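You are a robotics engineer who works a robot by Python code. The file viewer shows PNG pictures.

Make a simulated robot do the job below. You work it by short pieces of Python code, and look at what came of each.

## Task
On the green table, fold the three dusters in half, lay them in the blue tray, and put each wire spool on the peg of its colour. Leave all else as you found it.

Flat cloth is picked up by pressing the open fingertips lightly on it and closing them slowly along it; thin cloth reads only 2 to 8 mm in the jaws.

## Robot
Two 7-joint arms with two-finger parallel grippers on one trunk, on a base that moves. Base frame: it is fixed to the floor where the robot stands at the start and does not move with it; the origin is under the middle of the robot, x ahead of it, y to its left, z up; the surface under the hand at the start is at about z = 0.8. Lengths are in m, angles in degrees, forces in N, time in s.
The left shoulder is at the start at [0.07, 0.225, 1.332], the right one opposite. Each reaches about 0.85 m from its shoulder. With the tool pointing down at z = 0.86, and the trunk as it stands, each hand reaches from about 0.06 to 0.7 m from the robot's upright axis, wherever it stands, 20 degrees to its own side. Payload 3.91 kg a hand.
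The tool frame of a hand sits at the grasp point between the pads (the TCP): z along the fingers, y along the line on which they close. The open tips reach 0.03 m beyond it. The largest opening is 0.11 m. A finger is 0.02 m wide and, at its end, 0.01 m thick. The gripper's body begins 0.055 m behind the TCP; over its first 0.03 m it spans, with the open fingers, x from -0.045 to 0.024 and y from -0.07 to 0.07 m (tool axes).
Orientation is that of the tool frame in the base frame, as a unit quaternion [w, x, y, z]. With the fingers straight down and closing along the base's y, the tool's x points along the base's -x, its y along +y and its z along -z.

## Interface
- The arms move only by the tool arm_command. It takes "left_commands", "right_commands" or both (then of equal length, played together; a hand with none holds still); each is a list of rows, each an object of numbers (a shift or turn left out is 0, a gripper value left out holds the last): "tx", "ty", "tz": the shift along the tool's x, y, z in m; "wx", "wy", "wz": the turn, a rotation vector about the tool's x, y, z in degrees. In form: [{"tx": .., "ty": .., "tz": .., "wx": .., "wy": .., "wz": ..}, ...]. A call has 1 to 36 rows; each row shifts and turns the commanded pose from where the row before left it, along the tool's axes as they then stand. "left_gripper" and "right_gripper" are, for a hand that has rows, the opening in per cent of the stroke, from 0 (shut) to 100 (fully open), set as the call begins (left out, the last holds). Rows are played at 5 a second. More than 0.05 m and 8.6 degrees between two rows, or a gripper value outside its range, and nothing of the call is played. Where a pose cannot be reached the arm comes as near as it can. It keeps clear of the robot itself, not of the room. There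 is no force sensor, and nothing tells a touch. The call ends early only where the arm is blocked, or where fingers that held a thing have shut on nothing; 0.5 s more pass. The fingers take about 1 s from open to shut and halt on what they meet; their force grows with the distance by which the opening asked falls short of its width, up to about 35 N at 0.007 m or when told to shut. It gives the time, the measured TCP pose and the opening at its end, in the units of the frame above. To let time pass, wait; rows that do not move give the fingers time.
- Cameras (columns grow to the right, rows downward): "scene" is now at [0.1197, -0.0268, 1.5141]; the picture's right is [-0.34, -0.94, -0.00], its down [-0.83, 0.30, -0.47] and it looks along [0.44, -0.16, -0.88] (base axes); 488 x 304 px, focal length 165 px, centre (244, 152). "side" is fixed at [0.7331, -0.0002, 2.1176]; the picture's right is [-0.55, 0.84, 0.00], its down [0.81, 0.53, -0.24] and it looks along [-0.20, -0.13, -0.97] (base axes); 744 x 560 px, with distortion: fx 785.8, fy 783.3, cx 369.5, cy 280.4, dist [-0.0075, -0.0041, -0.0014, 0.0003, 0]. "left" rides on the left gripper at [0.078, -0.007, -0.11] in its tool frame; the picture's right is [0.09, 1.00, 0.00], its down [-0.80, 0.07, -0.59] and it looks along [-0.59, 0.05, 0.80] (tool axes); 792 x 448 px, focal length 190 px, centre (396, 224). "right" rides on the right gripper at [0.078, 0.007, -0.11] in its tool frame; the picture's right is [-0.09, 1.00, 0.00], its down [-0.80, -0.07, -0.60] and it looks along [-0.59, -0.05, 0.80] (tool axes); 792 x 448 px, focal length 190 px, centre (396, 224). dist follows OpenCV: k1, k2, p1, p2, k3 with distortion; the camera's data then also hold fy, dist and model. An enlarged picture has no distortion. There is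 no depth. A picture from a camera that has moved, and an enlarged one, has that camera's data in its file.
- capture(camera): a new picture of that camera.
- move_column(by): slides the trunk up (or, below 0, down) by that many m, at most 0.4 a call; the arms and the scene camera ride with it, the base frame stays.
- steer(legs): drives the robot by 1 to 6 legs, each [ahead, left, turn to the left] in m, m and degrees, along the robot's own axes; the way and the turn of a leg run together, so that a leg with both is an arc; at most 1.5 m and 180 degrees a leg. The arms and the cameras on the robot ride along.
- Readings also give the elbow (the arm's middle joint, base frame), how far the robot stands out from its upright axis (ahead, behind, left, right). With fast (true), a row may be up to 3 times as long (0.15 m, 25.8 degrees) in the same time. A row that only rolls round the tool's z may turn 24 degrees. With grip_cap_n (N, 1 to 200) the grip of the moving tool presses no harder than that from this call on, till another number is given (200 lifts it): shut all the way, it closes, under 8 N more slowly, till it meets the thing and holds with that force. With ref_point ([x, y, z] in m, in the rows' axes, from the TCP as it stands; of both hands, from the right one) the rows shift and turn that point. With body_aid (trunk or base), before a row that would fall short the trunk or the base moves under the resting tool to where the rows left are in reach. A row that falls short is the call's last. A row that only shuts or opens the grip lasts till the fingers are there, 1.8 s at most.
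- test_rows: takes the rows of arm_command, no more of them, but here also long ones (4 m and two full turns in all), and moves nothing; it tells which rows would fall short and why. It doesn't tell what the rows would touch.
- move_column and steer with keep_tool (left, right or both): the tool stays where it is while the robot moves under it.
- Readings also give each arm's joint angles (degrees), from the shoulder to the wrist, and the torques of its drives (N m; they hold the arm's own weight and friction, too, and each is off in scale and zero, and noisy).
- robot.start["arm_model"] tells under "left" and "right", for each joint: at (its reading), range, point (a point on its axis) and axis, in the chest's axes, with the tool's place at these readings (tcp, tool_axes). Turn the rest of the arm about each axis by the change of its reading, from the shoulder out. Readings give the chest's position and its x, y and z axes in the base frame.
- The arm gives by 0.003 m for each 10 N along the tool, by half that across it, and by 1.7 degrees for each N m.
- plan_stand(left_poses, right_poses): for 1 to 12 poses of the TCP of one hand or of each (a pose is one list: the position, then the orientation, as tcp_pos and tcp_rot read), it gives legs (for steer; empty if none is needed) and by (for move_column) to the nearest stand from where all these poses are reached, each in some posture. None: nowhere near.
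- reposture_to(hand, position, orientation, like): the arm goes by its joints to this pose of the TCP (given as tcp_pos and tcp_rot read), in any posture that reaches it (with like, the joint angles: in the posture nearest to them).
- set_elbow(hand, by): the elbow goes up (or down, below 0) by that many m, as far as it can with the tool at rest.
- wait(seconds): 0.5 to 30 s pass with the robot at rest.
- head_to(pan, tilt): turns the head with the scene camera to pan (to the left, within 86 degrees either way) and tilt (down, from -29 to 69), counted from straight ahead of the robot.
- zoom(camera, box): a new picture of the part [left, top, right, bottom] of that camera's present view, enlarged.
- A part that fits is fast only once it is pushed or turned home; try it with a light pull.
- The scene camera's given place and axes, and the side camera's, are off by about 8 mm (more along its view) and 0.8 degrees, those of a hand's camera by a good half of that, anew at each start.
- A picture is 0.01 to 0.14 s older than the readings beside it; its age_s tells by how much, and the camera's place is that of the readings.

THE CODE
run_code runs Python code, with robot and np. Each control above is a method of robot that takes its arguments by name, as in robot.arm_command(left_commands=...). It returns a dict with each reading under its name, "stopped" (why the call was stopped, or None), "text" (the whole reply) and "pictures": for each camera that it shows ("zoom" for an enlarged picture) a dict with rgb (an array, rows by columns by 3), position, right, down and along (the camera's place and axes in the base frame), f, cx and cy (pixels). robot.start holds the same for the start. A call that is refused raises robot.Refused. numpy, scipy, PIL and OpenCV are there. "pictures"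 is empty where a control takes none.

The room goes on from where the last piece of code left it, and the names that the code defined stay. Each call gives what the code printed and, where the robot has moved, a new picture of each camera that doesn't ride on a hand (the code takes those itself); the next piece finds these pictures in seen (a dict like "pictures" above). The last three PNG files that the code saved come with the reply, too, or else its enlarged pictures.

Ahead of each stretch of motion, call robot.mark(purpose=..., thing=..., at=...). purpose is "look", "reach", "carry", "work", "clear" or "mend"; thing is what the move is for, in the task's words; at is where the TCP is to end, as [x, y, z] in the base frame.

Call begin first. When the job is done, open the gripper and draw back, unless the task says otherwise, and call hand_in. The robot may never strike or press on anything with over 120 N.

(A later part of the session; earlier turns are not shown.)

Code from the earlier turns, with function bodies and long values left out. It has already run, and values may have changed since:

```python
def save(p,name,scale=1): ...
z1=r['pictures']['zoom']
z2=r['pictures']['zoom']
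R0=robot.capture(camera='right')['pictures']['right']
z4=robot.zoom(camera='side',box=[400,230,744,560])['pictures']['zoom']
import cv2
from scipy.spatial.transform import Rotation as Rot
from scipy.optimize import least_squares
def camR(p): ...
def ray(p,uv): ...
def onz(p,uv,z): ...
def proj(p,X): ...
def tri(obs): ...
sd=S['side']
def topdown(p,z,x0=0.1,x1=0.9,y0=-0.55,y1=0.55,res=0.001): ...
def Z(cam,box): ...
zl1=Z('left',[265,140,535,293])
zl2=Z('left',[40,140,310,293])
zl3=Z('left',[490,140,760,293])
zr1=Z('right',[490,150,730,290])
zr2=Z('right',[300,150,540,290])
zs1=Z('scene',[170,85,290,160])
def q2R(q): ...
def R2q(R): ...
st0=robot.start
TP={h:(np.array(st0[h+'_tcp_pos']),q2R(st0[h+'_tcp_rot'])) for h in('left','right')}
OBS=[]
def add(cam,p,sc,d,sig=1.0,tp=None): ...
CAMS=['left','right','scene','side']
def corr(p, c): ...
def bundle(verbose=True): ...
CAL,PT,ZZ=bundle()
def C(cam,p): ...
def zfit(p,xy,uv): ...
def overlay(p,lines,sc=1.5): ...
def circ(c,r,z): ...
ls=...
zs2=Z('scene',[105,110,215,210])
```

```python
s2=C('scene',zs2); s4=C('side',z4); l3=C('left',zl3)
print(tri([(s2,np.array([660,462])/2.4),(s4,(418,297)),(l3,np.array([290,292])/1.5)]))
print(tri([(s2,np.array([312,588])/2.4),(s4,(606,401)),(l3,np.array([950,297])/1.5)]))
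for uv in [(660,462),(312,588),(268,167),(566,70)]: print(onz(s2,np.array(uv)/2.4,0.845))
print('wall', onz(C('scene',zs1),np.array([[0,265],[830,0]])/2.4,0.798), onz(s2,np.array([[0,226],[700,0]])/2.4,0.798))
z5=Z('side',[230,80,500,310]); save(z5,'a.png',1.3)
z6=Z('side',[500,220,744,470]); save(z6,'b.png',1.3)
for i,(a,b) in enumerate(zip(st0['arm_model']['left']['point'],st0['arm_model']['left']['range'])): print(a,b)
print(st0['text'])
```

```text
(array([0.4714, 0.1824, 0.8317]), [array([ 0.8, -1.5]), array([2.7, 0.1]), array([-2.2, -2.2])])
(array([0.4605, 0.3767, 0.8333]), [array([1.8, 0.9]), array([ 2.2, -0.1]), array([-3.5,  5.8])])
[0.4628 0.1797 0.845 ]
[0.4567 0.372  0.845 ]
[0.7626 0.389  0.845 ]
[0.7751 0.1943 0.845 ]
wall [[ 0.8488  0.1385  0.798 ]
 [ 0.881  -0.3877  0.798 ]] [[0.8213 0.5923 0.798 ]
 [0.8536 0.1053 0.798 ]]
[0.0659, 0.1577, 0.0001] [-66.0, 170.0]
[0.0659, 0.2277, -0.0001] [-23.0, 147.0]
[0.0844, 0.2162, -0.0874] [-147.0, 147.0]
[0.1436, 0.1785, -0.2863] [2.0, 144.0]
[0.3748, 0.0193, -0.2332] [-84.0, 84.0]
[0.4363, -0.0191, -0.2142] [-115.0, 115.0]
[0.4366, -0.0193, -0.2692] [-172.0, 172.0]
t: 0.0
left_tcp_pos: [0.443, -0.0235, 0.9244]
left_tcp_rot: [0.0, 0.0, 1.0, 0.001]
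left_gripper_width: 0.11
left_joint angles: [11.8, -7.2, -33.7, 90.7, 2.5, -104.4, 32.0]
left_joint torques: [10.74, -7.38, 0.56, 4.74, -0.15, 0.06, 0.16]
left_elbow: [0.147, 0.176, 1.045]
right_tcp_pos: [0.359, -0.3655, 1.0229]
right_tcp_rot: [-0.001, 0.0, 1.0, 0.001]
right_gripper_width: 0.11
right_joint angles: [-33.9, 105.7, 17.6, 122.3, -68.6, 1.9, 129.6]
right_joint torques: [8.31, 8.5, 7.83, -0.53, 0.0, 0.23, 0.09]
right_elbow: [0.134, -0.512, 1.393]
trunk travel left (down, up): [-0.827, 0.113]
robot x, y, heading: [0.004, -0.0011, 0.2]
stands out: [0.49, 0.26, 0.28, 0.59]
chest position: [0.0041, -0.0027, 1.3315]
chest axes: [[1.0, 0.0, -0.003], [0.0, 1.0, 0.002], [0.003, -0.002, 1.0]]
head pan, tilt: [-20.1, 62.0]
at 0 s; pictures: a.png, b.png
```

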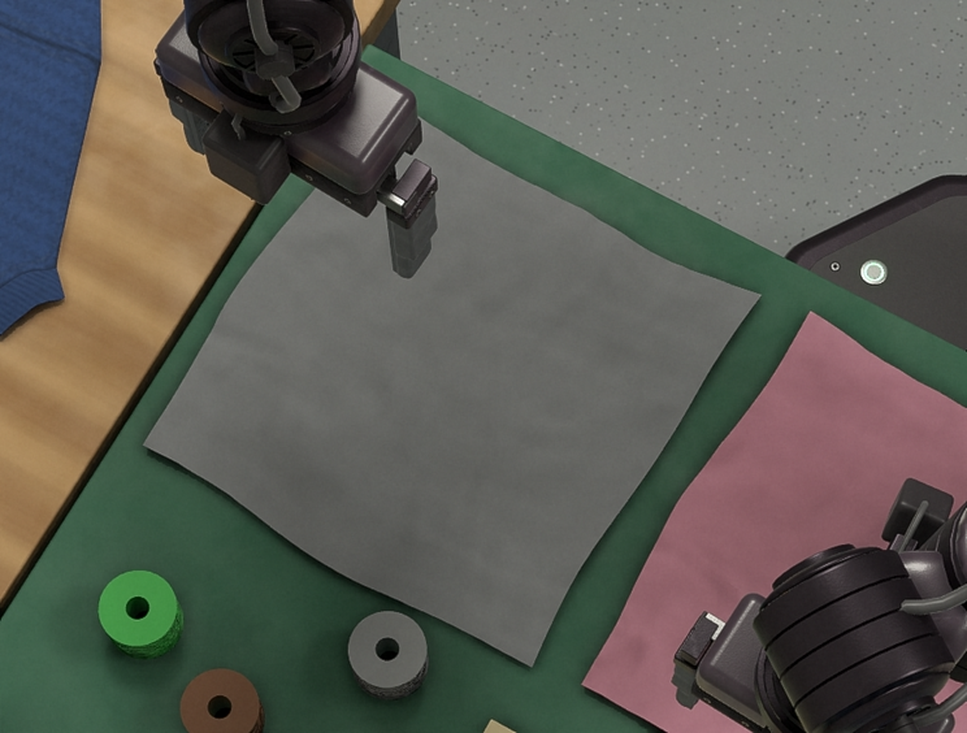

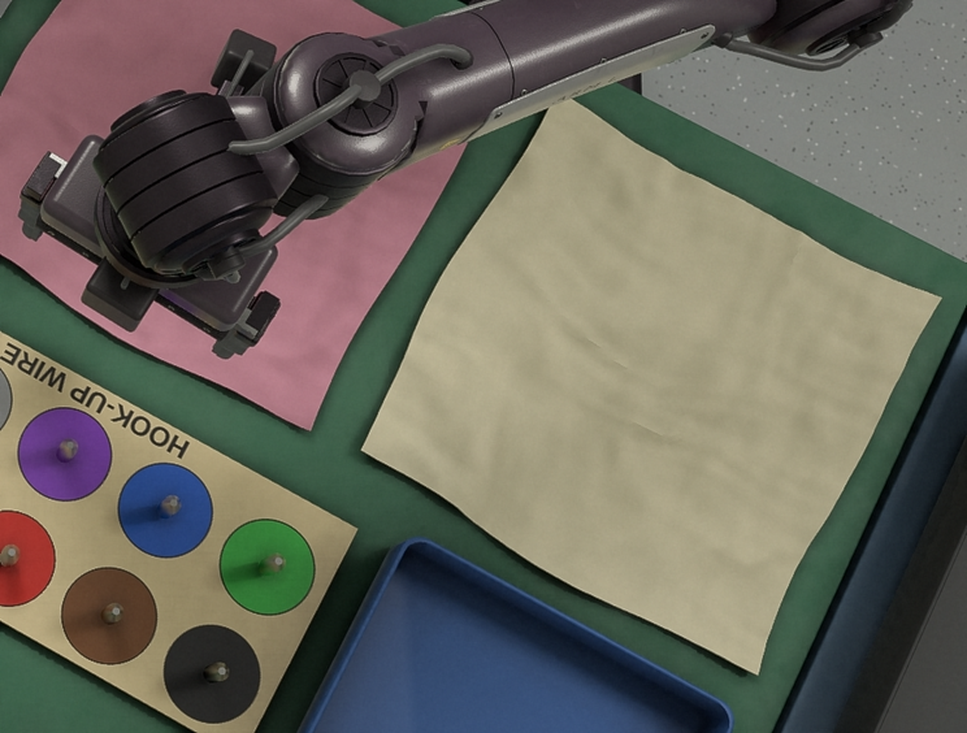

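```python
s5=C('side',z5); s6=C('side',z6)
print('grey',onz(s5,np.array([(761,296),(532,666),(144,445)])/1.3,0.802), onz(C('right',R0),np.array([512,42])/1.5,0.802))
print('pink',onz(s5,np.array([(811,312),(583,685)])/1.3,0.802),onz(s6,np.array([(311,430)])/1.3,0.802))
print('cream',onz(s6,np.array([(941,297),(759,674),(362,450)])/1.3,0.802))
print('tray',onz(s2,np.array([(660,462),(312,588),(268,167),(566,70)])/2.4,0.832))
td=topdown(C('side',sd),0.802); save(td[380:780,560:1040],'a.png',2.4)
R_DEF=np.diag([-1.,1,-1])
def ori(yaw=0,pitch=0,roll=0):
    # pitch>0: fingers lean to point ahead (about the closing axis); roll>0: fingers lean to point to the hand's right
    return Rot.from_euler('z',yaw,degrees=True).as_matrix()@Rot.from_euler('x',-roll,degrees=True).as_matrix()@Rot.from_euler('y',-pitch,degrees=True).as_matrix()@R_DEF
print(ori(0,20,0)[:,2],ori(0,0,20)[:,2])
def pose(p,R): return [float(v) for v in p]+R2q(R)
def ps(L=None,R=None):
    kw={}
    if L: kw['left_poses']=[pose(*a) for a in L]
    if R: kw['right_poses']=[pose(*a) for a in R]
    r=robot.plan_stand(**kw); return r['text'] if isinstance(r,dict) else r
print(ps([((0.335,-0.2,0.828),ori(92))],[((0.345,-0.4,0.828),ori(92))]))
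print(ps([((0.72,0.34,0.84),ori(3)),((0.72,0.22,0.98),ori(3))],[((0.52,0.33,0.84),ori(3)),((0.52,0.21,0.98),ori(3))]))
print(ps([((0.72,0.34,0.84),ori(3,20)),((0.72,0.22,0.98),ori(3,20))],[((0.52,0.33,0.84),ori(3)),((0.52,0.21,0.98),ori(3))]))
print(ps(None,[((0.771,-0.343,0.835),ori(0)),((0.771,-0.343,0.89),ori(0))]))
```

```text
grey [[ 0.2095 -0.1785  0.802 ]
 [ 0.46   -0.1706  0.802 ]
 [ 0.4708 -0.4205  0.802 ]] [ 0.2184 -0.4271  0.802 ]
pink [[ 0.2025 -0.1499  0.802 ]
 [ 0.4539 -0.1416  0.802 ]] [[0.4424 0.1068 0.802 ]]
cream [[0.1757 0.3754 0.802 ]
 [0.4249 0.3863 0.802 ]
 [0.4365 0.1372 0.802 ]]
tray [[0.4695 0.1837 0.832 ]
 [0.4632 0.3798 0.832 ]
 [0.775  0.3971 0.832 ]
 [0.7878 0.1987 0.832 ]]
[ 0.342   0.     -0.9397] [ 0.     -0.342  -0.9397]
legs: [[0.075, -0.075, 0.0]]
by: 0.0
legs: None
by: None
legs: None
by: None
legs: [[0.15, 0.0, 0.0], [0.0, 0.0, 15.0]]
by: -0.2
at 0 s; pictures: scene, side, a.png
```

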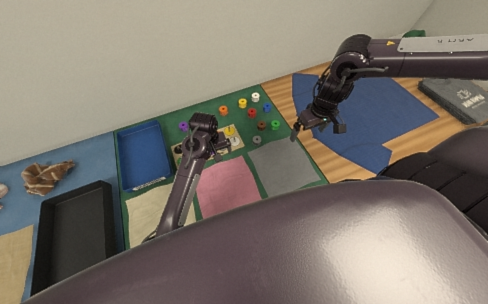

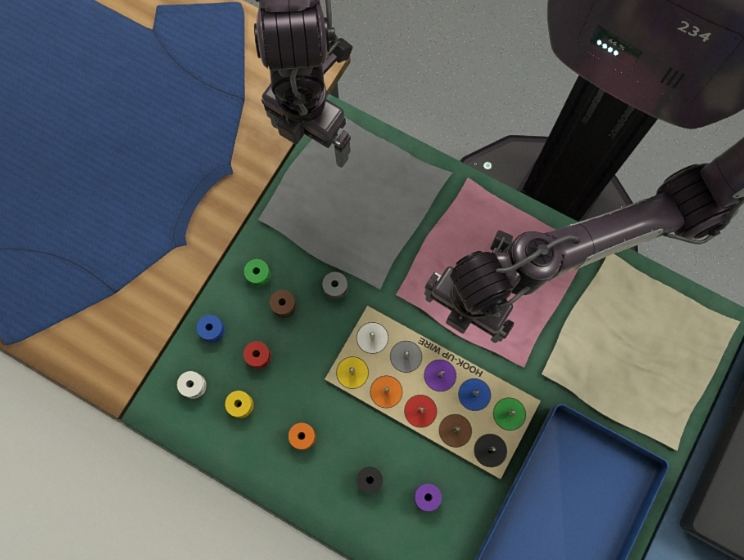

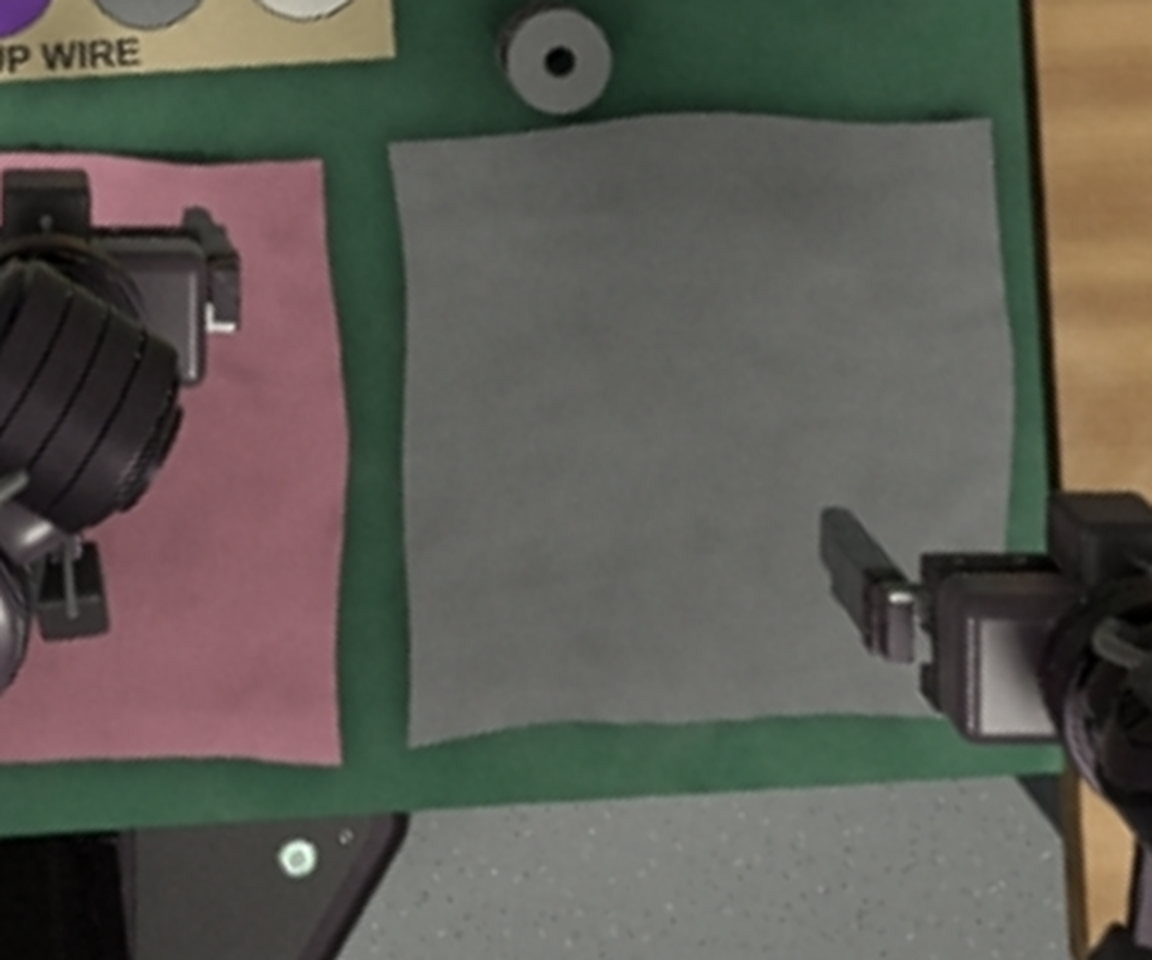

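```python
AM=st0['arm_model']
def _rod(a,t):
    K=np.array([[0,-a[2],a[1]],[a[2],0,-a[0]],[-a[1],a[0],0]]); return np.eye(3)+np.sin(t)*K+(1-np.cos(t))*K@K
MOD={}
for h in AM:
    m=AM[h]; ax=np.array(m['axis']); ax/=np.linalg.norm(ax,axis=1)[:,None]
    U,_,V=np.linalg.svd(np.array(m['tool_axes']).T)
    MOD[h]=dict(at=np.array(m['at']),ax=ax,pt=np.array(m['point']),tcp=np.array(m['tcp']),R=U@V,rng=np.array(m['range']))
def fk(h,q):
    m=MOD[h]; R=np.eye(3); t=np.zeros(3); P=[];A=[]
    for i in range(7):
        P.append(R@m['pt'][i]+t); A.append(R@m['ax'][i])
        Ri=_rod(m['ax'][i],np.radians(q[i]-m['at'][i])); t=R@(m['pt'][i]-Ri@m['pt'][i])+t; R=R@Ri
    return R@m['tcp']+t,R@m['R'],np.array(P),np.array(A)
def ik(h,p,R,q0,it=60,margin=2):
    m=MOD[h]; q=np.array(q0,float); lo=m['rng'][:,0]+margin; hi=m['rng'][:,1]-margin
    for k in range(it):
        pp,RR,P,A=fk(h,q); e=np.r_[p-pp,0.25*Rot.from_matrix(R@RR.T).as_rotvec()]
        if np.linalg.norm(e)<2e-4: break
        J=np.r_[np.cross(A,pp-P).T,0.25*A.T]
        act=np.ones(7)
        for _ in range(3):
            Ja=J*act; dq=Ja.T@np.linalg.solve(Ja@Ja.T+2e-4*np.eye(6),e)
            bad=((q<=lo+1e-6)&(dq<0))|((q>=hi-1e-6)&(dq>0))
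            if not bad.any(): break
            act[bad]=0
        dq=np.degrees(dq); dq*=min(1,15/max(1e-9,np.abs(dq).max())); q=np.clip(q+dq,lo,hi)
    return q,np.linalg.norm(e)
def tochest(p,R,b):  # b = x,y,heading,chest z
    Rz=Rot.from_euler('z',b[2],degrees=True).as_matrix(); return Rz.T@(np.array(p)-[b[0],b[1],b[3]]),Rz.T@R
rs=np.random.RandomState(0)
def sols(h,p,R,b,n=8):
    pc,Rc=tochest(p,R,b); out=[]; best=9
    for k in range(n):
        m=MOD[h]; q0=m['at'] if k==0 else rs.uniform(m['rng'][:,0]*0.7,m['rng'][:,1]*0.7)
        q,e=ik(h,pc,Rc,q0); best=min(best,e)
        if e<1e-3: out.append(q)
    return out,best
for h in('left','right'):
    p,R,P,A=fk(h,np.zeros(7)); print(h,p,'\n',P,'\n',A,'\n',R)
z7=Z('side',[440,0,744,240]); save(z7,'a.png',1.4)
save(robot.capture(camera='right')['pictures']['right']['rgb'][:120,250:600],'b.png',3)
```

```text
left [ 0.0685  0.226  -0.85  ] 
 [[ 0.0659  0.1577  0.0001]
 [ 0.0659  0.2277 -0.0001]
 [ 0.0662  0.2275 -0.0901]
 [ 0.0868  0.2272 -0.3   ]
 [ 0.0677  0.2265 -0.585 ]
 [ 0.0679  0.2264 -0.66  ]
 [ 0.0681  0.2263 -0.715 ]] 
 [[ 0.     -1.      0.002 ]
 [ 1.     -0.      0.0031]
 [-0.0031  0.0021  1.    ]
 [ 0.     -1.      0.002 ]
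 [ 1.     -0.      0.0031]
 [ 0.     -1.      0.002 ]
 [-0.003   0.002   1.    ]] 
 [[-1.     -0.0001  0.003 ]
 [-0.0001  1.     -0.002 ]
 [-0.003  -0.002  -1.    ]]
right [ 0.0686 -0.224  -0.8492] 
 [[ 0.0659 -0.1523  0.0007]
 [ 0.0659 -0.2223  0.0009]
 [ 0.0662 -0.2224 -0.0891]
 [ 0.0868 -0.2229 -0.2991]
 [ 0.0677 -0.2234 -0.5841]
 [ 0.0678 -0.2236 -0.6592]
 [ 0.0681 -0.2237 -0.7142]] 
 [[ 0.     -1.      0.002 ]
 [-1.     -0.     -0.003 ]
 [ 0.003  -0.002  -1.    ]
 [-0.     -1.      0.0019]
 [-1.     -0.0001 -0.003 ]
 [ 0.0001 -1.      0.002 ]
 [ 0.0031 -0.002  -1.    ]] 
 [[-1.     -0.0001  0.0031]
 [-0.0001  1.     -0.002 ]
 [-0.0031 -0.002  -1.    ]]
at 0 s; pictures: a.png, b.png
```

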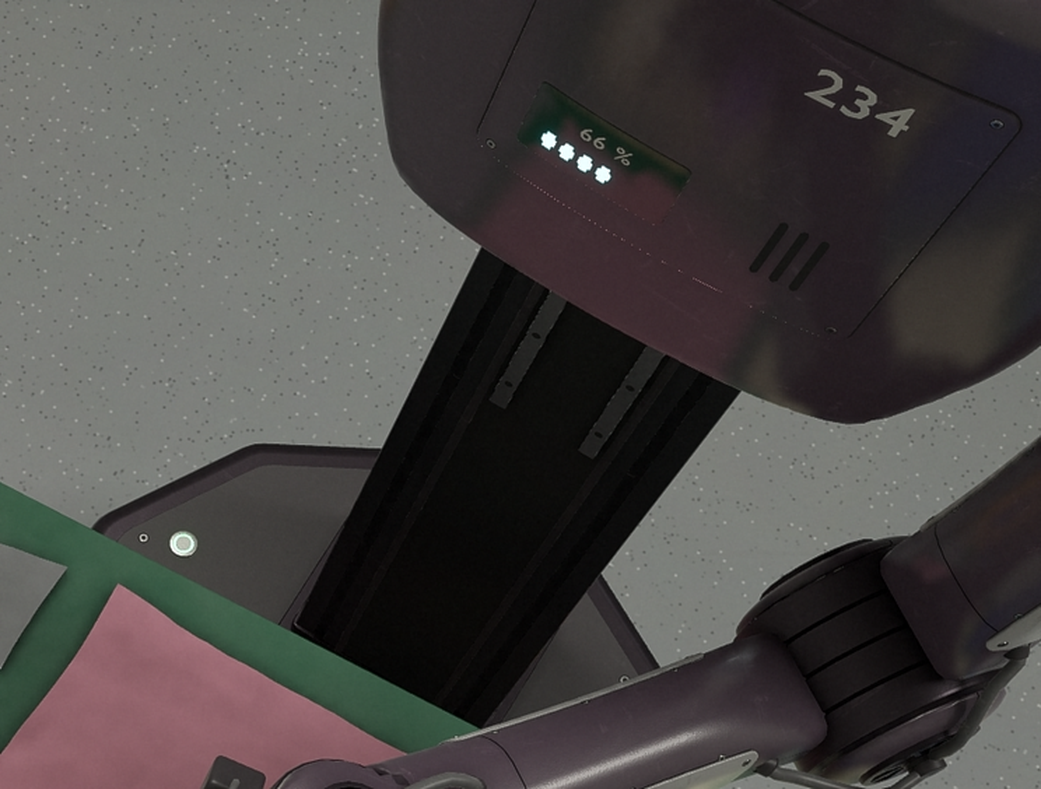

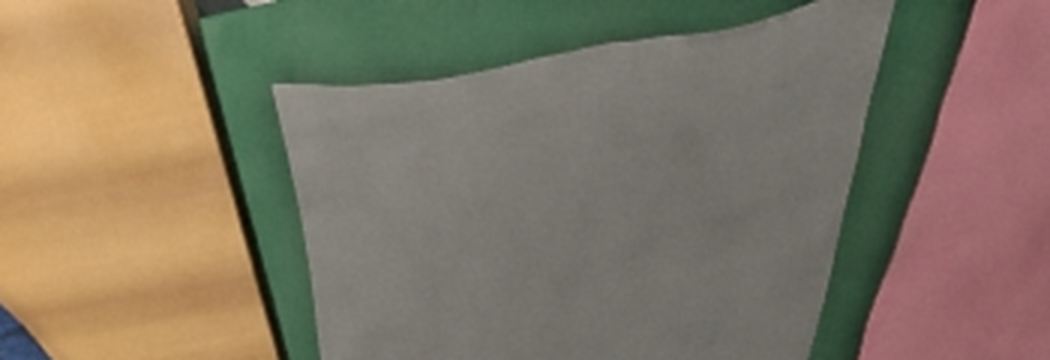

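```python
s7=C('side',z7)
P7=np.array([(92,528),(110,508),(253,444),(380,449),(602,577),(660,668),(298,625),(483,247),(740,392),(484,726),(182,543),(143,538),(624,679)])/1.4
for z in(0.1,0.15,0.2,0.25,0.3,0.35): print(z,np.round(onz(s7,P7,z)[:,:2],3).tolist())
for z in(1.0,1.1,1.15,1.2): print(z,np.round(onz(s7,np.array([(400,180),(483,247),(740,392),(850,423)])/1.4,z)[:,:2],3).tolist())
z8=Z('side',[300,30,400,130]); save(z8,'a.png')
z9=Z('side',[600,200,744,400]); save(z9,'b.png')
z10=Z('scene',[0,150,300,304]); save(z10,'c.png',2)
```

```text
0.1 [[-0.112, -0.276], [-0.135, -0.272], [-0.251, -0.201], [-0.305, -0.108], [-0.305, 0.105], [-0.26, 0.184], [-0.13, -0.086], [-0.518, -0.128], [-0.516, 0.123], [-0.137, 0.087], [-0.141, -0.205], [-0.127, -0.235], [-0.235, 0.164]]
0.15 [[-0.091, -0.269], [-0.114, -0.266], [-0.227, -0.196], [-0.279, -0.105], [-0.279, 0.103], [-0.235, 0.18], [-0.109, -0.084], [-0.487, -0.124], [-0.485, 0.12], [-0.115, 0.085], [-0.119, -0.2], [-0.106, -0.229], [-0.211, 0.16]]
0.2 [[-0.07, -0.262], [-0.092, -0.259], [-0.202, -0.191], [-0.254, -0.103], [-0.253, 0.1], [-0.21, 0.175], [-0.088, -0.082], [-0.456, -0.121], [-0.454, 0.117], [-0.094, 0.082], [-0.098, -0.195], [-0.085, -0.223], [-0.187, 0.156]]
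0.25 [[-0.049, -0.255], [-0.071, -0.252], [-0.178, -0.186], [-0.228, -0.1], [-0.228, 0.097], [-0.186, 0.171], [-0.066, -0.08], [-0.425, -0.118], [-0.423, 0.114], [-0.072, 0.08], [-0.076, -0.19], [-0.063, -0.217], [-0.163, 0.152]]
0.3 [[-0.028, -0.248], [-0.05, -0.245], [-0.154, -0.181], [-0.202, -0.097], [-0.202, 0.095], [-0.161, 0.166], [-0.045, -0.078], [-0.394, -0.115], [-0.393, 0.111], [-0.051, 0.078], [-0.055, -0.185], [-0.042, -0.212], [-0.139, 0.148]]
0.35 [[-0.007, -0.242], [-0.028, -0.239], [-0.129, -0.176], [-0.177, -0.095], [-0.176, 0.092], [-0.137, 0.161], [-0.024, -0.076], [-0.363, -0.112], [-0.362, 0.108], [-0.029, 0.076], [-0.033, -0.18], [-0.021, -0.206], [-0.115, 0.144]]
1.0 [[0.029, -0.122], [0.039, -0.07], [0.04, 0.069], [0.026, 0.119]]
1.1 [[0.092, -0.111], [0.101, -0.064], [0.102, 0.063], [0.089, 0.109]]
1.15 [[0.124, -0.105], [0.132, -0.061], [0.133, 0.06], [0.121, 0.104]]
1.2 [[0.155, -0.1], [0.163, -0.058], [0.164, 0.057], [0.152, 0.098]]
at 0 s; pictures: a.png, b.png, c.png
```

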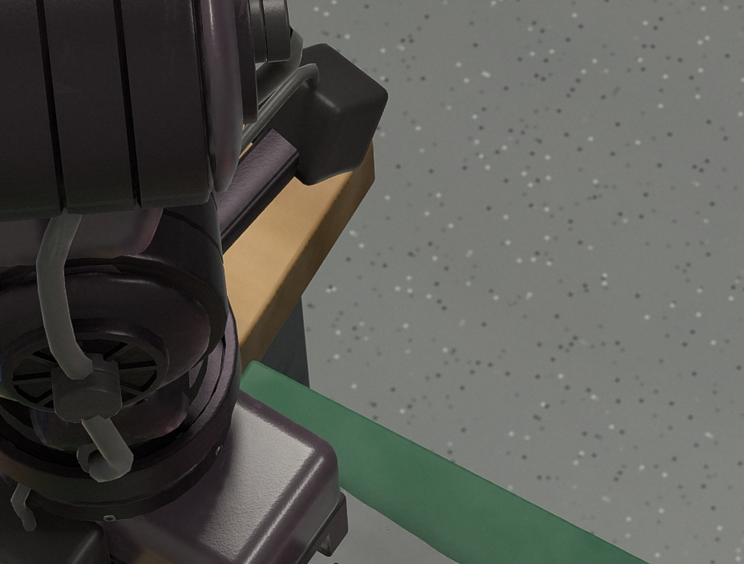

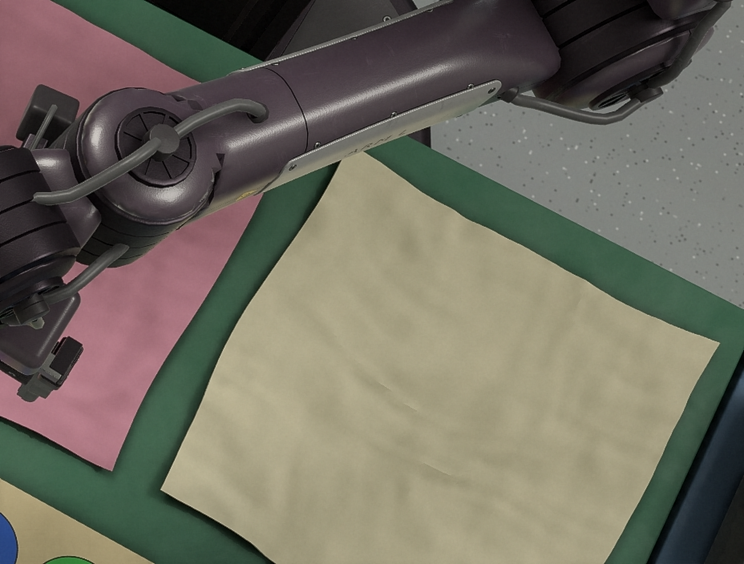

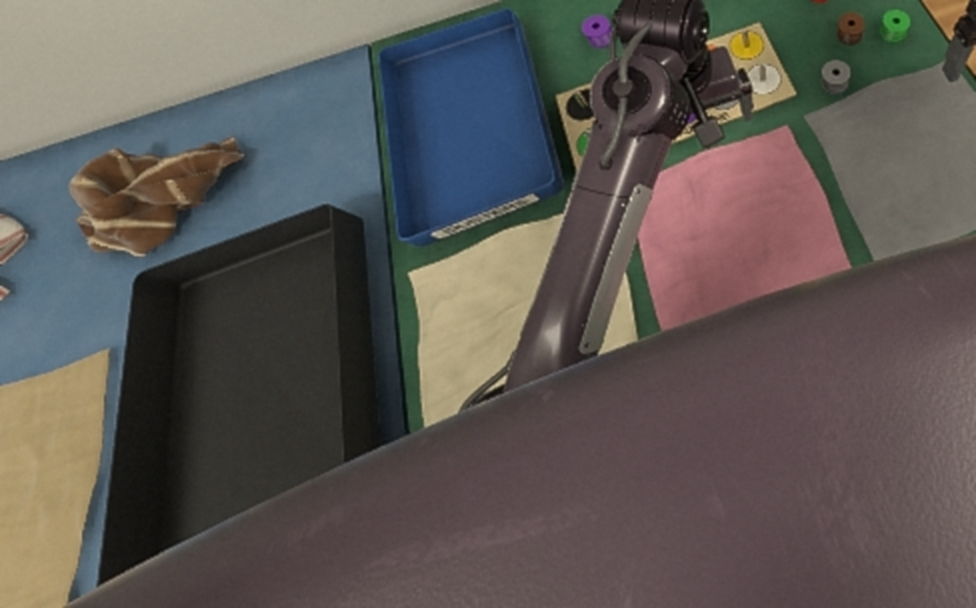

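```python
import time, itertools
TY=3.3
u=np.array([np.cos(np.radians(TY)),np.sin(np.radians(TY)),0]); v=np.array([-u[1],u[0],0]); TC=np.array([0.624,0.290,0])
def trayp(a,b,z): return TC+a*u+b*v+[0,0,z]
def tip2tcp(p,R): return np.array(p)-0.03*R[:,2]
def feas(h,plist,b,n=5):
    ok=True; out=[]
    for p,R in plist:
        s,e=sols(h,p,R,b,n); out.append(0 if s else round(e*1000))
    return out
def placeposes(roll=-25,pl=0,pr=0,a0=-0.015,half=0.095):
    RL=ori(TY,pl,roll); RR=ori(TY,pr,roll)
    L=[(tip2tcp(trayp(a0+half,b,z),RL),RL) for b,z in((0.07,0.97),(-0.045,0.815))]
    R=[(tip2tcp(trayp(a0-half,b,z),RR),RR) for b,z in((0.07,0.97),(-0.045,0.815))]
    return L,R
t=time.time()
L,R=placeposes()
for bx in(0.05,0.1,0.15,0.2):
  for th in(0,15,30,45):
    print(bx,th,[ (zc,feas('left',L,(bx,0,th,zc),3),feas('right',R,(bx,0,th,zc),3)) for zc in(1.33,1.23)])
print(time.time()-t)
```

```text
0.05 0 [(1.33, [0, 15], [66, 5]), (1.23, [0, 0], [45, 0])]
0.05 15 [(1.33, [8, 66], [0, 0]), (1.23, [0, 33], [0, 168])]
0.05 30 [(1.33, [61, 120], [63, 0]), (1.23, [48, 89], [0, 3])]
0.05 45 [(1.33, [132, 177], [0, 0]), (1.23, [125, 161], [109, 0])]
0.1 0 [(1.33, [0, 0], [46, 0]), (1.23, [23, 0], [35, 0])]
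0.1 15 [(1.33, [0, 25], [0, 0]), (1.23, [0, 0], [0, 0])]
0.1 30 [(1.33, [20, 76], [0, 0]), (1.23, [6, 51], [0, 0])]
0.1 45 [(1.33, [90, 137], [0, 0]), (1.23, [88, 121], [0, 0])]
0.15 0 [(1.33, [0, 0], [38, 0]), (1.23, [0, 0], [31, 0])]
0.15 15 [(1.33, [0, 0], [0, 0]), (1.23, [0, 0], [1, 0])]
0.15 30 [(1.33, [0, 39], [0, 127]), (1.23, [0, 13], [0, 0])]
0.15 45 [(1.33, [50, 100], [152, 0]), (1.23, [51, 83], [149, 0])]
0.2 0 [(1.33, [0, 0], [42, 0]), (1.23, [58, 0], [293, 0])]
0.2 15 [(1.33, [0, 0], [0, 0]), (1.23, [43, 0], [235, 0])]
0.2 30 [(1.33, [0, 1], [0, 0]), (1.23, [10, 0], [0, 0])]
0.2 45 [(1.33, [12, 61], [0, 0]), (1.23, [13, 47], [0, 0])]
3.787487268447876
at 0 s; pictures: none, as the robot has not moved
```

```python
def spline(ctrl,n=300,r=0.5):
    # polyline through control vectors with rounded corners
    c=np.array(ctrl,float)
    if len(c)==2: return np.linspace(c[0],c[1],n)
    rr=np.broadcast_to(r,(len(c)-2,)); out=[]; last=c[0]; m=max(20,n//(2*len(c)))
    for i in range(1,len(c)-1):
        a=c[i]+(c[i-1]-c[i])*rr[i-1]; b=c[i]+(c[i+1]-c[i])*rr[i-1]
        out+=list(np.linspace(last,a,m,endpoint=False))
        for t in np.linspace(0,1,m,endpoint=False): out.append((1-t)**2*a+2*t*(1-t)*c[i]+t*t*b)
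        last=b
    out+=list(np.linspace(last,c[-1],m)); return np.array(out)
def st2pose(s): return np.array(s[:3],float),ori(s[3],s[4],s[5])
def pose2st(p,R,near=0):
    e=Rot.from_matrix(R@R_DEF.T).as_euler('ZXY',degrees=True); yaw=(e[0]-near+180)%360-180+near
    return np.r_[p,yaw,-e[2],-e[1]]
def ang(A,B): return np.degrees(np.arccos(np.clip((np.trace(A.T@B)-1)/2,-1,1)))
def timeit(paths,v=0.04,w=7.5,ramp=(1,2),vfun=None):
    # paths: {hand: list of poses}, all of equal length; gives the poses of the rows
    n=len(next(iter(paths.values()))); d=np.zeros(n-1)
    for h,P in paths.items():
        vv=np.array([v if vfun is None else vfun(h,P[i][0],i/n) for i in range(n-1)])
        d=np.maximum(d,np.maximum(np.array([np.linalg.norm(P[i+1][0]-P[i][0]) for i in range(n-1)])/vv,np.array([ang(P[i][1],P[i+1][1]) for i in range(n-1)])/w))
    cs=np.r_[0,np.cumsum(d+1e-9)]; T=cs[-1]; N=1
    while True:
        k=np.arange(N); sp=np.minimum(1,np.minimum((k+1)/(ramp[0]+1),(N-k)/(ramp[1]+1)))
        if sp.sum()>=T: break
        N+=1
    f=np.interp(np.cumsum(sp)/sp.sum()*T,cs,np.arange(n)); out={}
    for h,P in paths.items():
        o=[]
        for x in f:
            i=min(int(x),n-2); t=x-i; rv=Rot.from_matrix(P[i][1].T@P[i+1][1]).as_rotvec()
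            o.append((P[i][0]*(1-t)+P[i+1][0]*t,P[i][1]@Rot.from_rotvec(rv*t).as_matrix()))
        out[h]=o
    return out
def torows(start,poses):
    p,R=start; rows=[]
    for p2,R2 in poses:
        t=R.T@(p2-p); w=np.degrees(Rot.from_matrix(R.T@R2).as_rotvec())
        rows.append(dict(zip(('tx','ty','tz','wx','wy','wz'),[round(float(x),6) for x in np.r_[t,w]]))); p,R=p2,R2
    return rows
CMD={h:(TP[h][0].copy(),TP[h][1].copy()) for h in TP}
LAST=st0
def basenow(): return tuple(LAST['robot x, y, heading'])+(LAST['chest position'][2],)
def emul(P,b):
    # pose P as seen from stand b, expressed for the stand where the robot is now
    pc,Rc=tochest(P[0],P[1],b); n=basenow(); Rz=Rot.from_euler('z',n[2],degrees=True).as_matrix()
    return Rz@pc+[n[0],n[1],n[3]],Rz@Rc
def test(seq):
    kw={h+'_commands':torows(CMD[h],seq[h]) for h in seq}
    return robot.test_rows(**kw)['text']
def pair(s):
    # s: centre of the fingertips x,y,z, yaw, roll, separation
    d=np.array([np.cos(np.radians(s[3])),np.sin(np.radians(s[3])),0]); R=ori(s[3],0,s[4]); c=np.array(s[:3])
    return {'left':(tip2tcp(c+d*s[5]/2,R),R),'right':(tip2tcp(c-d*s[5]/2,R),R)}
def seqof(items):
    return {h:[emul(pair(s)[h],b) for s,b in items] for h in('left','right')}
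SEP=0.19
def lay(a0=-0.01,roll=-28):
    return [list(trayp(a0,0.07,0.96))+[TY,-10,SEP],list(trayp(a0,0.065,0.90))+[TY,-15,SEP],list(trayp(a0,-0.04,0.82))+[TY,roll,SEP]]
G=(0.004,0,-25,1.3315); P=(0.15,0.0,15,1.3315)
g=[0.3435,-0.302]
items=[([g[0],g[1],0.86,92.3,0,SEP],G),([g[0],g[1],0.80,92.3,0,SEP],G),([g[0]+0.02,g[1]+0.02,0.97,92.3,0,SEP],G),([0.45,-0.2,0.97,50,0,SEP],G),([0.50,0.15,0.97,45,0,SEP],P)]+[(s,P) for s in lay()]
print(test(seqof(items)))
```

```text
left hand would fall short: row 2, 3, 4, 5, 6, 7 (row 2: the arm would meet the robot's body; short by 0.019 m and 0.0 degrees; another posture of the arm reaches the last pose; with body_aid the robot looks for a place from which the rows are in reach)
right hand would fall short: row 1, 2, 3, 4, 5, 6, 7, 8 (row 1: joint 1, 2 at its end (1 is at the shoulder); short by 0.07 m and 33.0 degrees; the last pose is in reach with the trunk moved by -0.3 m; with body_aid the robot looks for a place from which the rows are in reach)
at 0 s; pictures: scene, side
```

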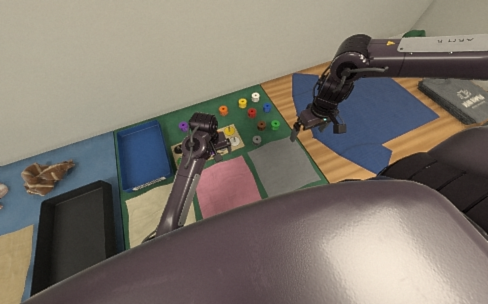

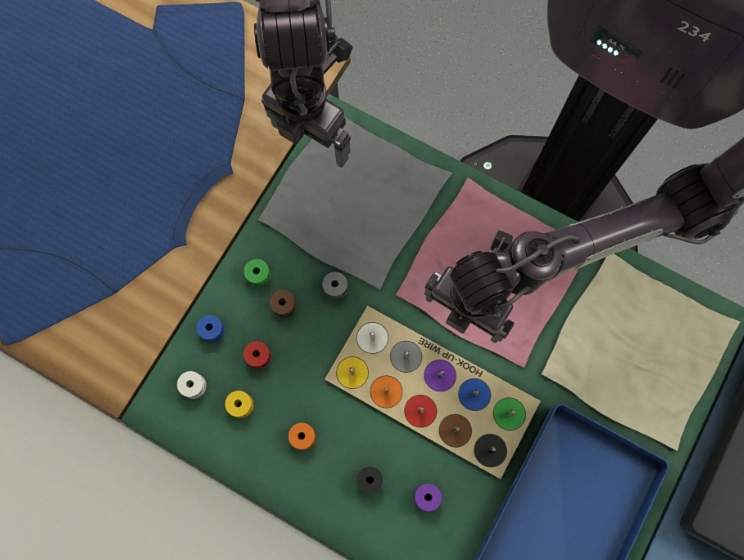

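```python
def show(h,P,b,n=25,maxn=7):
    s,e=sols(h,P[0],P[1],b,n)
    if not s: print('   none',round(e*1000)); return
    s=sorted(s,key=lambda q:(q[1]>95,q[2])); 
    idx=sorted(set(np.linspace(0,len(s)-1,maxn).astype(int)))
    for i in idx:
        q=s[i]; print('  ',np.round(q).astype(int),'elbow',np.round(fk(h,q)[2][3],2),'j5',np.round(fk(h,q)[2][4],2))
for h in('left','right'):
    for i in(1,2,6,7):
        s,b=items[i]; print(h,i,np.round(tochest(*pair(s)[h],b)[0],3)); show(h,pair(s)[h],b)
```

```text
left 1 [ 0.392 -0.046 -0.501]
   [  91  -17 -145   79  -35   10  -52] elbow [ 0.35  0.13 -0.01] j5 [ 0.38 -0.04 -0.24]
   [  9 -10 -46  76  50 -89 115] elbow [ 0.12  0.16 -0.29] j5 [ 0.32 -0.05 -0.31]
   [  27   -3  -45   66  -82  -73 -119] elbow [ 0.21  0.2  -0.26] j5 [ 0.43  0.01 -0.29]
   [  9 -21 -39  67  79 -80  82] elbow [ 0.13  0.11 -0.27] j5 [ 0.33 -0.09 -0.3 ]
   [  9 -21 -39  67  79 -80  82] elbow [ 0.13  0.11 -0.27] j5 [ 0.33 -0.09 -0.3 ]
   [  7  -5 -39  82  -5 -90 161] elbow [ 0.12  0.19 -0.29] j5 [ 0.34  0.01 -0.31]
   [  10   -6  -33   78  -39  -90 -170] elbow [ 0.13  0.18 -0.29] j5 [ 0.37  0.03 -0.31]
left 2 [ 0.401 -0.019 -0.331]
   [ 127  -14 -144  103  -23   23  -39] elbow [0.31 0.14 0.16] j5 [ 0.37 -0.01 -0.07]
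   [ 124  -11 -141  103  -28   22  -42] elbow [0.32 0.16 0.15] j5 [ 0.37 -0.01 -0.07]
   [  97    7 -111   97  -69    5  -63] elbow [0.36 0.25 0.03] j5 [ 0.39 -0.02 -0.07]
   [ 87  10 -99  95 -81  -4 -68] elbow [ 0.36  0.26 -0.02] j5 [ 0.41 -0.02 -0.07]
   [ 86  10 -98  95 -82  -5 -68] elbow [ 0.36  0.26 -0.02] j5 [ 0.41 -0.02 -0.07]
   [ 85  10 -98  95 -82  -5 -68] elbow [ 0.36  0.26 -0.03] j5 [ 0.41 -0.02 -0.07]
   [ 85  10 -98  94 -82  -5 -68] elbow [ 0.36  0.26 -0.03] j5 [ 0.41 -0.02 -0.07]
left 6 [ 0.628  0.196 -0.403]
   [  83    3 -121   33  -72    8  113] elbow [ 0.36  0.23 -0.05] j5 [ 0.61  0.12 -0.15]
   [ 74   5 -86  25 -79 -23  97] elbow [ 0.36  0.23 -0.08] j5 [ 0.62  0.16 -0.14]
   [ 56   7 -27  34 -70 -79  69] elbow [ 0.32  0.25 -0.15] j5 [ 0.61  0.21 -0.19]
   [ 39   3 -22  57  12 -94  -8] elbow [ 0.27  0.23 -0.22] j5 [ 0.54  0.16 -0.23]
   [ 39   4 -19  57  -9 -94  10] elbow [ 0.27  0.24 -0.22] j5 [ 0.55  0.18 -0.22]
   [ 40   4 -17  56 -21 -94  20] elbow [ 0.27  0.24 -0.22] j5 [ 0.55  0.19 -0.22]
   [ 59 -19  20  25  79 -48 -82] elbow [ 0.32  0.14 -0.13] j5 [ 0.6   0.08 -0.18]
left 7 [ 0.605  0.087 -0.485]
   [ 59 -16 -51   6 -32 -70  55] elbow [ 0.32  0.13 -0.13] j5 [ 0.56  0.05 -0.27]
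   [ 59 -16 -51   6 -32 -70  55] elbow [ 0.32  0.13 -0.13] j5 [ 0.55  0.05 -0.27]
   [ 55 -12 -48  17 -28 -76  51] elbow [ 0.31  0.15 -0.16] j5 [ 0.55  0.05 -0.27]
   [ 47 -10 -45  27  -2 -82  26] elbow [ 0.29  0.16 -0.19] j5 [ 0.53  0.04 -0.29]
   [ 50 -18 -38  15  29 -75  -3] elbow [ 0.29  0.12 -0.17] j5 [ 0.51  0.   -0.3 ]
   [ 53 -21 -35   8  32 -71  -6] elbow [ 0.3   0.11 -0.15] j5 [ 0.51 -0.   -0.3 ]
   [ 53 -21 -34   8  32 -71  -6] elbow [ 0.3   0.11 -0.15] j5 [ 0.51 -0.   -0.3 ]
right 1 [ 0.479 -0.215 -0.501]
   [  89   25 -142   81  -38    7   32] elbow [ 0.34 -0.34 -0.02] j5 [ 0.47 -0.21 -0.24]
   [  72   36 -109   77  -58   -8   14] elbow [ 0.31 -0.38 -0.08] j5 [ 0.49 -0.22 -0.24]
   [ 65  37 -98  76 -63 -13   9] elbow [ 0.29 -0.39 -0.11] j5 [ 0.49 -0.23 -0.24]
   [ 45  36 -64  72 -74 -32  -4] elbow [ 0.25 -0.38 -0.17] j5 [ 0.49 -0.25 -0.25]
   [ 34  30 -42  70 -80 -46 -12] elbow [ 0.23 -0.36 -0.21] j5 [ 0.49 -0.27 -0.26]
   [ 30  27 -34  69 -82 -52 -15] elbow [ 0.22 -0.35 -0.23] j5 [ 0.49 -0.27 -0.27]
   [ 16   6   4  72 -75 -85 -47] elbow [ 0.17 -0.26 -0.28] j5 [ 0.45 -0.29 -0.31]
right 2 [ 0.489 -0.188 -0.331]
   [  88   40 -100   93  -79   -2   25] elbow [ 0.31 -0.4  -0.01] j5 [ 0.49 -0.19 -0.07]
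   [ 85  41 -95  93 -81  -4  24] elbow [ 0.31 -0.4  -0.02] j5 [ 0.49 -0.19 -0.07]
   [ 84  41 -95  93 -81  -4  24] elbow [ 0.31 -0.4  -0.02] j5 [ 0.49 -0.19 -0.07]
   [ 84  41 -95  93 -82  -4  24] elbow [ 0.31 -0.4  -0.02] j5 [ 0.49 -0.19 -0.07]
   [ 84  41 -95  93 -82  -5  24] elbow [ 0.31 -0.4  -0.02] j5 [ 0.49 -0.19 -0.07]
   [ 84  41 -95  92 -82  -5  24] elbow [ 0.31 -0.4  -0.02] j5 [ 0.49 -0.19 -0.07]
   [ 84  41 -94  92 -82  -5  24] elbow [ 0.3  -0.4  -0.03] j5 [ 0.49 -0.19 -0.07]
right 6 [ 0.442  0.235 -0.403]
   none 1
right 7 [ 0.419  0.126 -0.485]
   [  89   -9 -145   80   -9   -1 -164] elbow [ 0.36 -0.16 -0.02] j5 [ 0.4   0.   -0.25]
   [  68    8 -111   78  -33  -11  165] elbow [ 0.34 -0.24 -0.12] j5 [ 0.41 -0.   -0.25]
   [  1 -17 -20  79 -24 -70  55] elbow [ 0.09 -0.13 -0.28] j5 [ 0.35 -0.02 -0.32]
   [ -2 -20 -19  80 -15 -71  44] elbow [ 0.08 -0.11 -0.28] j5 [ 0.34 -0.01 -0.32]
   [ -2 -21 -19  80 -13 -71  41] elbow [ 0.08 -0.11 -0.28] j5 [ 0.34 -0.   -0.32]
   [ -2 -21 -19  80 -12 -71  41] elbow [ 0.08 -0.11 -0.28] j5 [ 0.34 -0.   -0.32]
   [ -2 -21 -19  80 -12 -71  41] elbow [ 0.08 -0.11 -0.28] j5 [ 0.34 -0.   -0.32]
at 0 s; pictures: none, as the robot has not moved
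```

```python
def boxd(P,lo,hi): return np.linalg.norm(np.maximum(0,np.maximum(lo-P,P-hi)),axis=-1)
TLO=np.array([-0.15,-0.09,-0.19]); THI=np.array([0.10,0.09,0.1])
def links(h,q):
    p,R,P,A=fk(h,q); t=np.linspace(0,1,5)[:,None]
    return np.r_[P[2]+(P[3]-P[2])*t[1:],P[3]+(P[4]-P[3])*t[1:],P[5:6],P[6:7],[p-0.08*R[:,2]],[p+R@np.array([0.078,0,-0.11])]]
def clear(h,q):
    Lk=links(h,q); r=np.r_[[0.045]*4,[0.04]*4,0.045,0.045,0.05,0.025]
    return (boxd(Lk,TLO,THI)-0.04-r).min()
def cost(h,q):
    m=MOD[h]; mg=np.minimum(q-m['rng'][:,0],m['rng'][:,1]-q)
    return np.exp(-mg/10).sum()+np.exp(-clear(h,q)/0.015)+0.5*np.exp(-abs(q[1]-90)/10)
def relax(h,pc,Rc,q,n=3,step=4):
    for _ in range(n):
        pp,RR,P,A=fk(h,q); J=np.r_[np.cross(A,pp-P).T,0.25*A.T]; nv=np.linalg.svd(J)[2][-1]; nv/=np.abs(nv).max()
        c0=cost(h,q); ok=False
        for s in(step,-step):
            if cost(h,q+s*nv)<c0:
                q2,e=ik(h,pc,Rc,q+s*nv,10)
                if e<1e-3: q=q2; ok=True; break
        if not ok: break
    return q
def follow(h,poses,q0,first=25):
    q=np.array(q0,float); Q=[]
    for i,(pc,Rc) in enumerate(poses):
        q2,e=ik(h,pc,Rc,q,25)
        if e>1e-3 or (i and np.abs(q2-q).max()>40): return Q,i
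        q=relax(h,pc,Rc,q2,first if i==0 else 3); Q.append(q)
    return Q,None
def margin(h,Q):
    m=MOD[h]; Q=np.array(Q); mg=np.minimum(Q-m['rng'][:,0],m['rng'][:,1]-Q); i,j=np.unravel_index(mg.argmin(),mg.shape)
    return 'mg %d (j%d at %d) clr %.3f'%(mg.min(),j+1,i,min(clear(h,q) for q in Q))
FLIP={'left':0,'right':180}
def pair(s,flip=None):
    # s: centre of the fingertips x,y,z, yaw of the line from the left to the right hand, roll, separation
    flip=flip or FLIP
    d=np.array([np.cos(np.radians(s[3])),np.sin(np.radians(s[3])),0]); R=ori(s[3],0,s[4]); c=np.array(s[:3]); o={}
    for h,sg in(('left',-1),('right',1)):
        o[h]=(tip2tcp(c+sg*d*s[5]/2,R),R@Rot.from_euler('z',flip[h],degrees=True).as_matrix())
    return o
def chestpath(items,h,flip,k=4):
    V=np.array([list(s)+list(b) for s,b in items]); out=[]
    for a,b in zip(V[:-1],V[1:]):
        for t in np.linspace(0,1,k,endpoint=False):
            x=a+(b-a)*t; out.append(tochest(*pair(x[:6],flip)[h],x[6:]))
    out.append(tochest(*pair(V[-1][:6],flip)[h],V[-1][6:])); return out
def explore(items):
    for h in('left','right'):
        for f in(0,180):
            ps_=chestpath(items,h,{'left':f,'right':f})
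            s,e=sols(h,ps_[0][0],ps_[0][1],(0,0,0,0),14); seen_=[]
            for q0 in s:
                q=relax(h,*ps_[0],q0,30)
                if any(np.abs(q-x).max()<20 for x in seen_) or q[1]>90: continue
                seen_.append(q); Q,fail=follow(h,ps_,q)
                print(h,f,np.round(q).astype(int),'->',np.round(Q[-1]).astype(int),'FAIL %d/%d'%(fail,len(ps_)) if fail is not None else 'ok',margin(h,Q))
G=(0.004,0,-35,1.3315); P=(0.16,0.0,30,1.3315)
items=[([g[0],g[1],0.80,-87.7,0,SEP],G),([g[0]+0.02,g[1]+0.0,0.97,-75,0,SEP],G)]+[(s,P) for s in lay()]
explore(items)
```

```text
left 0 [  1   0 -33  90   3 -91 -23] -> [   7    2  -38  106   16 -112  -20] FAIL 4/17 mg 3 (j6 at 3) clr 0.045
left 0 [  73   11 -116   83  -59  -13  110] -> [  75  -14 -126   63  -79  -15  149] ok mg 5 (j5 at 16) clr 0.053
left 180 [  3  -1 -39  88  33 -91 133] -> [  11    5  -44  105   30 -113  152] FAIL 4/17 mg 2 (j6 at 3) clr 0.042
left 180 [   6   -3  -21   83  -61  -91 -150] -> [   0  -11  -18  100  -40 -107 -169] FAIL 3/17 mg 2 (j7 at 2) clr 0.011
left 180 [  74   10 -117   84  -59  -12  -69] -> [  75  -15 -127   63  -78  -14  -31] ok mg 5 (j5 at 16) clr 0.053
right 0 [ 18   0  -7  70 -44 -87 104] -> [  25   -8  -10   86   -7 -113   59] FAIL 5/17 mg 2 (j6 at 4) clr 0.027
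right 0 [  83   14 -131   69  -47    8 -157] -> [ 103   -2 -129   72  -47   22 -160] FAIL 8/17 mg 11 (j7 at 2) clr 0.077
right 180 [ 20   0  -7  68 -51 -86 -69] -> [  25   -8  -10   86   -7 -113 -121] FAIL 5/17 mg 2 (j6 at 4) clr 0.025
right 180 [  75   19 -115   66  -57   -2   12] -> [  96    2 -117   69  -59   14   11] FAIL 8/17 mg 20 (j5 at 4) clr 0.085
right 180 [ 24 -18  -3  60  74 -74 170] -> [ 24 -18  -3  60  74 -74 170] FAIL 1/17 mg 2 (j7 at 0) clr 0.002
at 0 s; pictures: none, as the robot has not moved
```

```python
QL=np.array([74,10,-117,84,-59,-12,-69.]); QR=np.array([75,19,-115,66,-57,-2,12.]); FLIP={'left':180,'right':180}
def lay(a0=-0.012,roll=-28):
    return [list(trayp(a0,0.06,0.96))+[TY,-20,SEP],list(trayp(a0,0.06,0.90))+[TY,-20,SEP],list(trayp(a0,-0.04,0.82))+[TY,roll,SEP]]
def evalp(items,q0={'left':QL,'right':QR},flip=None,k=2):
    o=[]
    for h in('left','right'):
        ps_=chestpath(items,h,flip or FLIP,k); Q,fail=follow(h,ps_,q0[h],12)
        o.append('FAIL%d/%d'%(fail,len(ps_)) if fail is not None else margin(h,Q)+' j4>%d'%np.array(Q)[:,3].min())
    return o
for zc in(1.33,1.25):
  for bx in(0.12,0.16,0.2):
    for th in(25,35,45):
        P=(bx,0.02,th,zc); print(P,evalp([(s,P) for s in lay()]))
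```

```text
(0.12, 0.02, 25, 1.33) ['mg 4 (j5 at 4) clr 0.051 j4>54', 'FAIL2/5']
(0.12, 0.02, 35, 1.33) ['FAIL4/5', 'mg 30 (j2 at 2) clr 0.095 j4>37']
(0.12, 0.02, 45, 1.33) ['FAIL3/5', 'mg 33 (j5 at 0) clr 0.132 j4>57']
(0.16, 0.02, 25, 1.33) ['mg 5 (j5 at 4) clr 0.059 j4>68', 'mg 13 (j2 at 2) clr 0.062 j4>31']
(0.16, 0.02, 35, 1.33) ['mg 2 (j2 at 4) clr 0.036 j4>54', 'mg 31 (j5 at 0) clr 0.105 j4>52']
(0.16, 0.02, 45, 1.33) ['FAIL4/5', 'mg 32 (j5 at 0) clr 0.136 j4>67']
(0.2, 0.02, 25, 1.33) ['mg 8 (j5 at 4) clr 0.062 j4>79', 'mg 19 (j2 at 2) clr 0.074 j4>44']
(0.2, 0.02, 35, 1.33) ['mg 3 (j2 at 4) clr 0.043 j4>68', 'mg 31 (j5 at 0) clr 0.110 j4>62']
(0.2, 0.02, 45, 1.33) ['FAIL4/5', 'mg 32 (j5 at 0) clr 0.137 j4>76']
(0.12, 0.02, 25, 1.25) ['mg 5 (j5 at 4) clr 0.055 j4>72', 'mg 12 (j2 at 2) clr 0.061 j4>29']
(0.12, 0.02, 35, 1.25) ['FAIL4/5', 'mg 29 (j5 at 1) clr 0.106 j4>50']
(0.12, 0.02, 45, 1.25) ['FAIL3/5', 'mg 29 (j5 at 0) clr 0.138 j4>66']
(0.16, 0.02, 25, 1.25) ['mg 8 (j2 at 4) clr 0.058 j4>84', 'mg 19 (j2 at 2) clr 0.075 j4>43']
(0.16, 0.02, 35, 1.25) ['FAIL4/5', 'mg 29 (j5 at 1) clr 0.112 j4>62']
(0.16, 0.02, 45, 1.25) ['FAIL4/5', 'mg 29 (j5 at 0) clr 0.140 j4>76']
(0.2, 0.02, 25, 1.25) ['mg 8 (j5 at 4) clr 0.063 j4>94', 'mg 23 (j2 at 2) clr 0.083 j4>56']
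(0.2, 0.02, 35, 1.25) ['mg 2 (j2 at 4) clr 0.043 j4>84', 'mg 29 (j5 at 0) clr 0.115 j4>71']
(0.2, 0.02, 45, 1.25) ['FAIL4/5', 'mg 28 (j5 at 0) clr 0.141 j4>83']
at 0 s; pictures: none, as the robot has not moved
```

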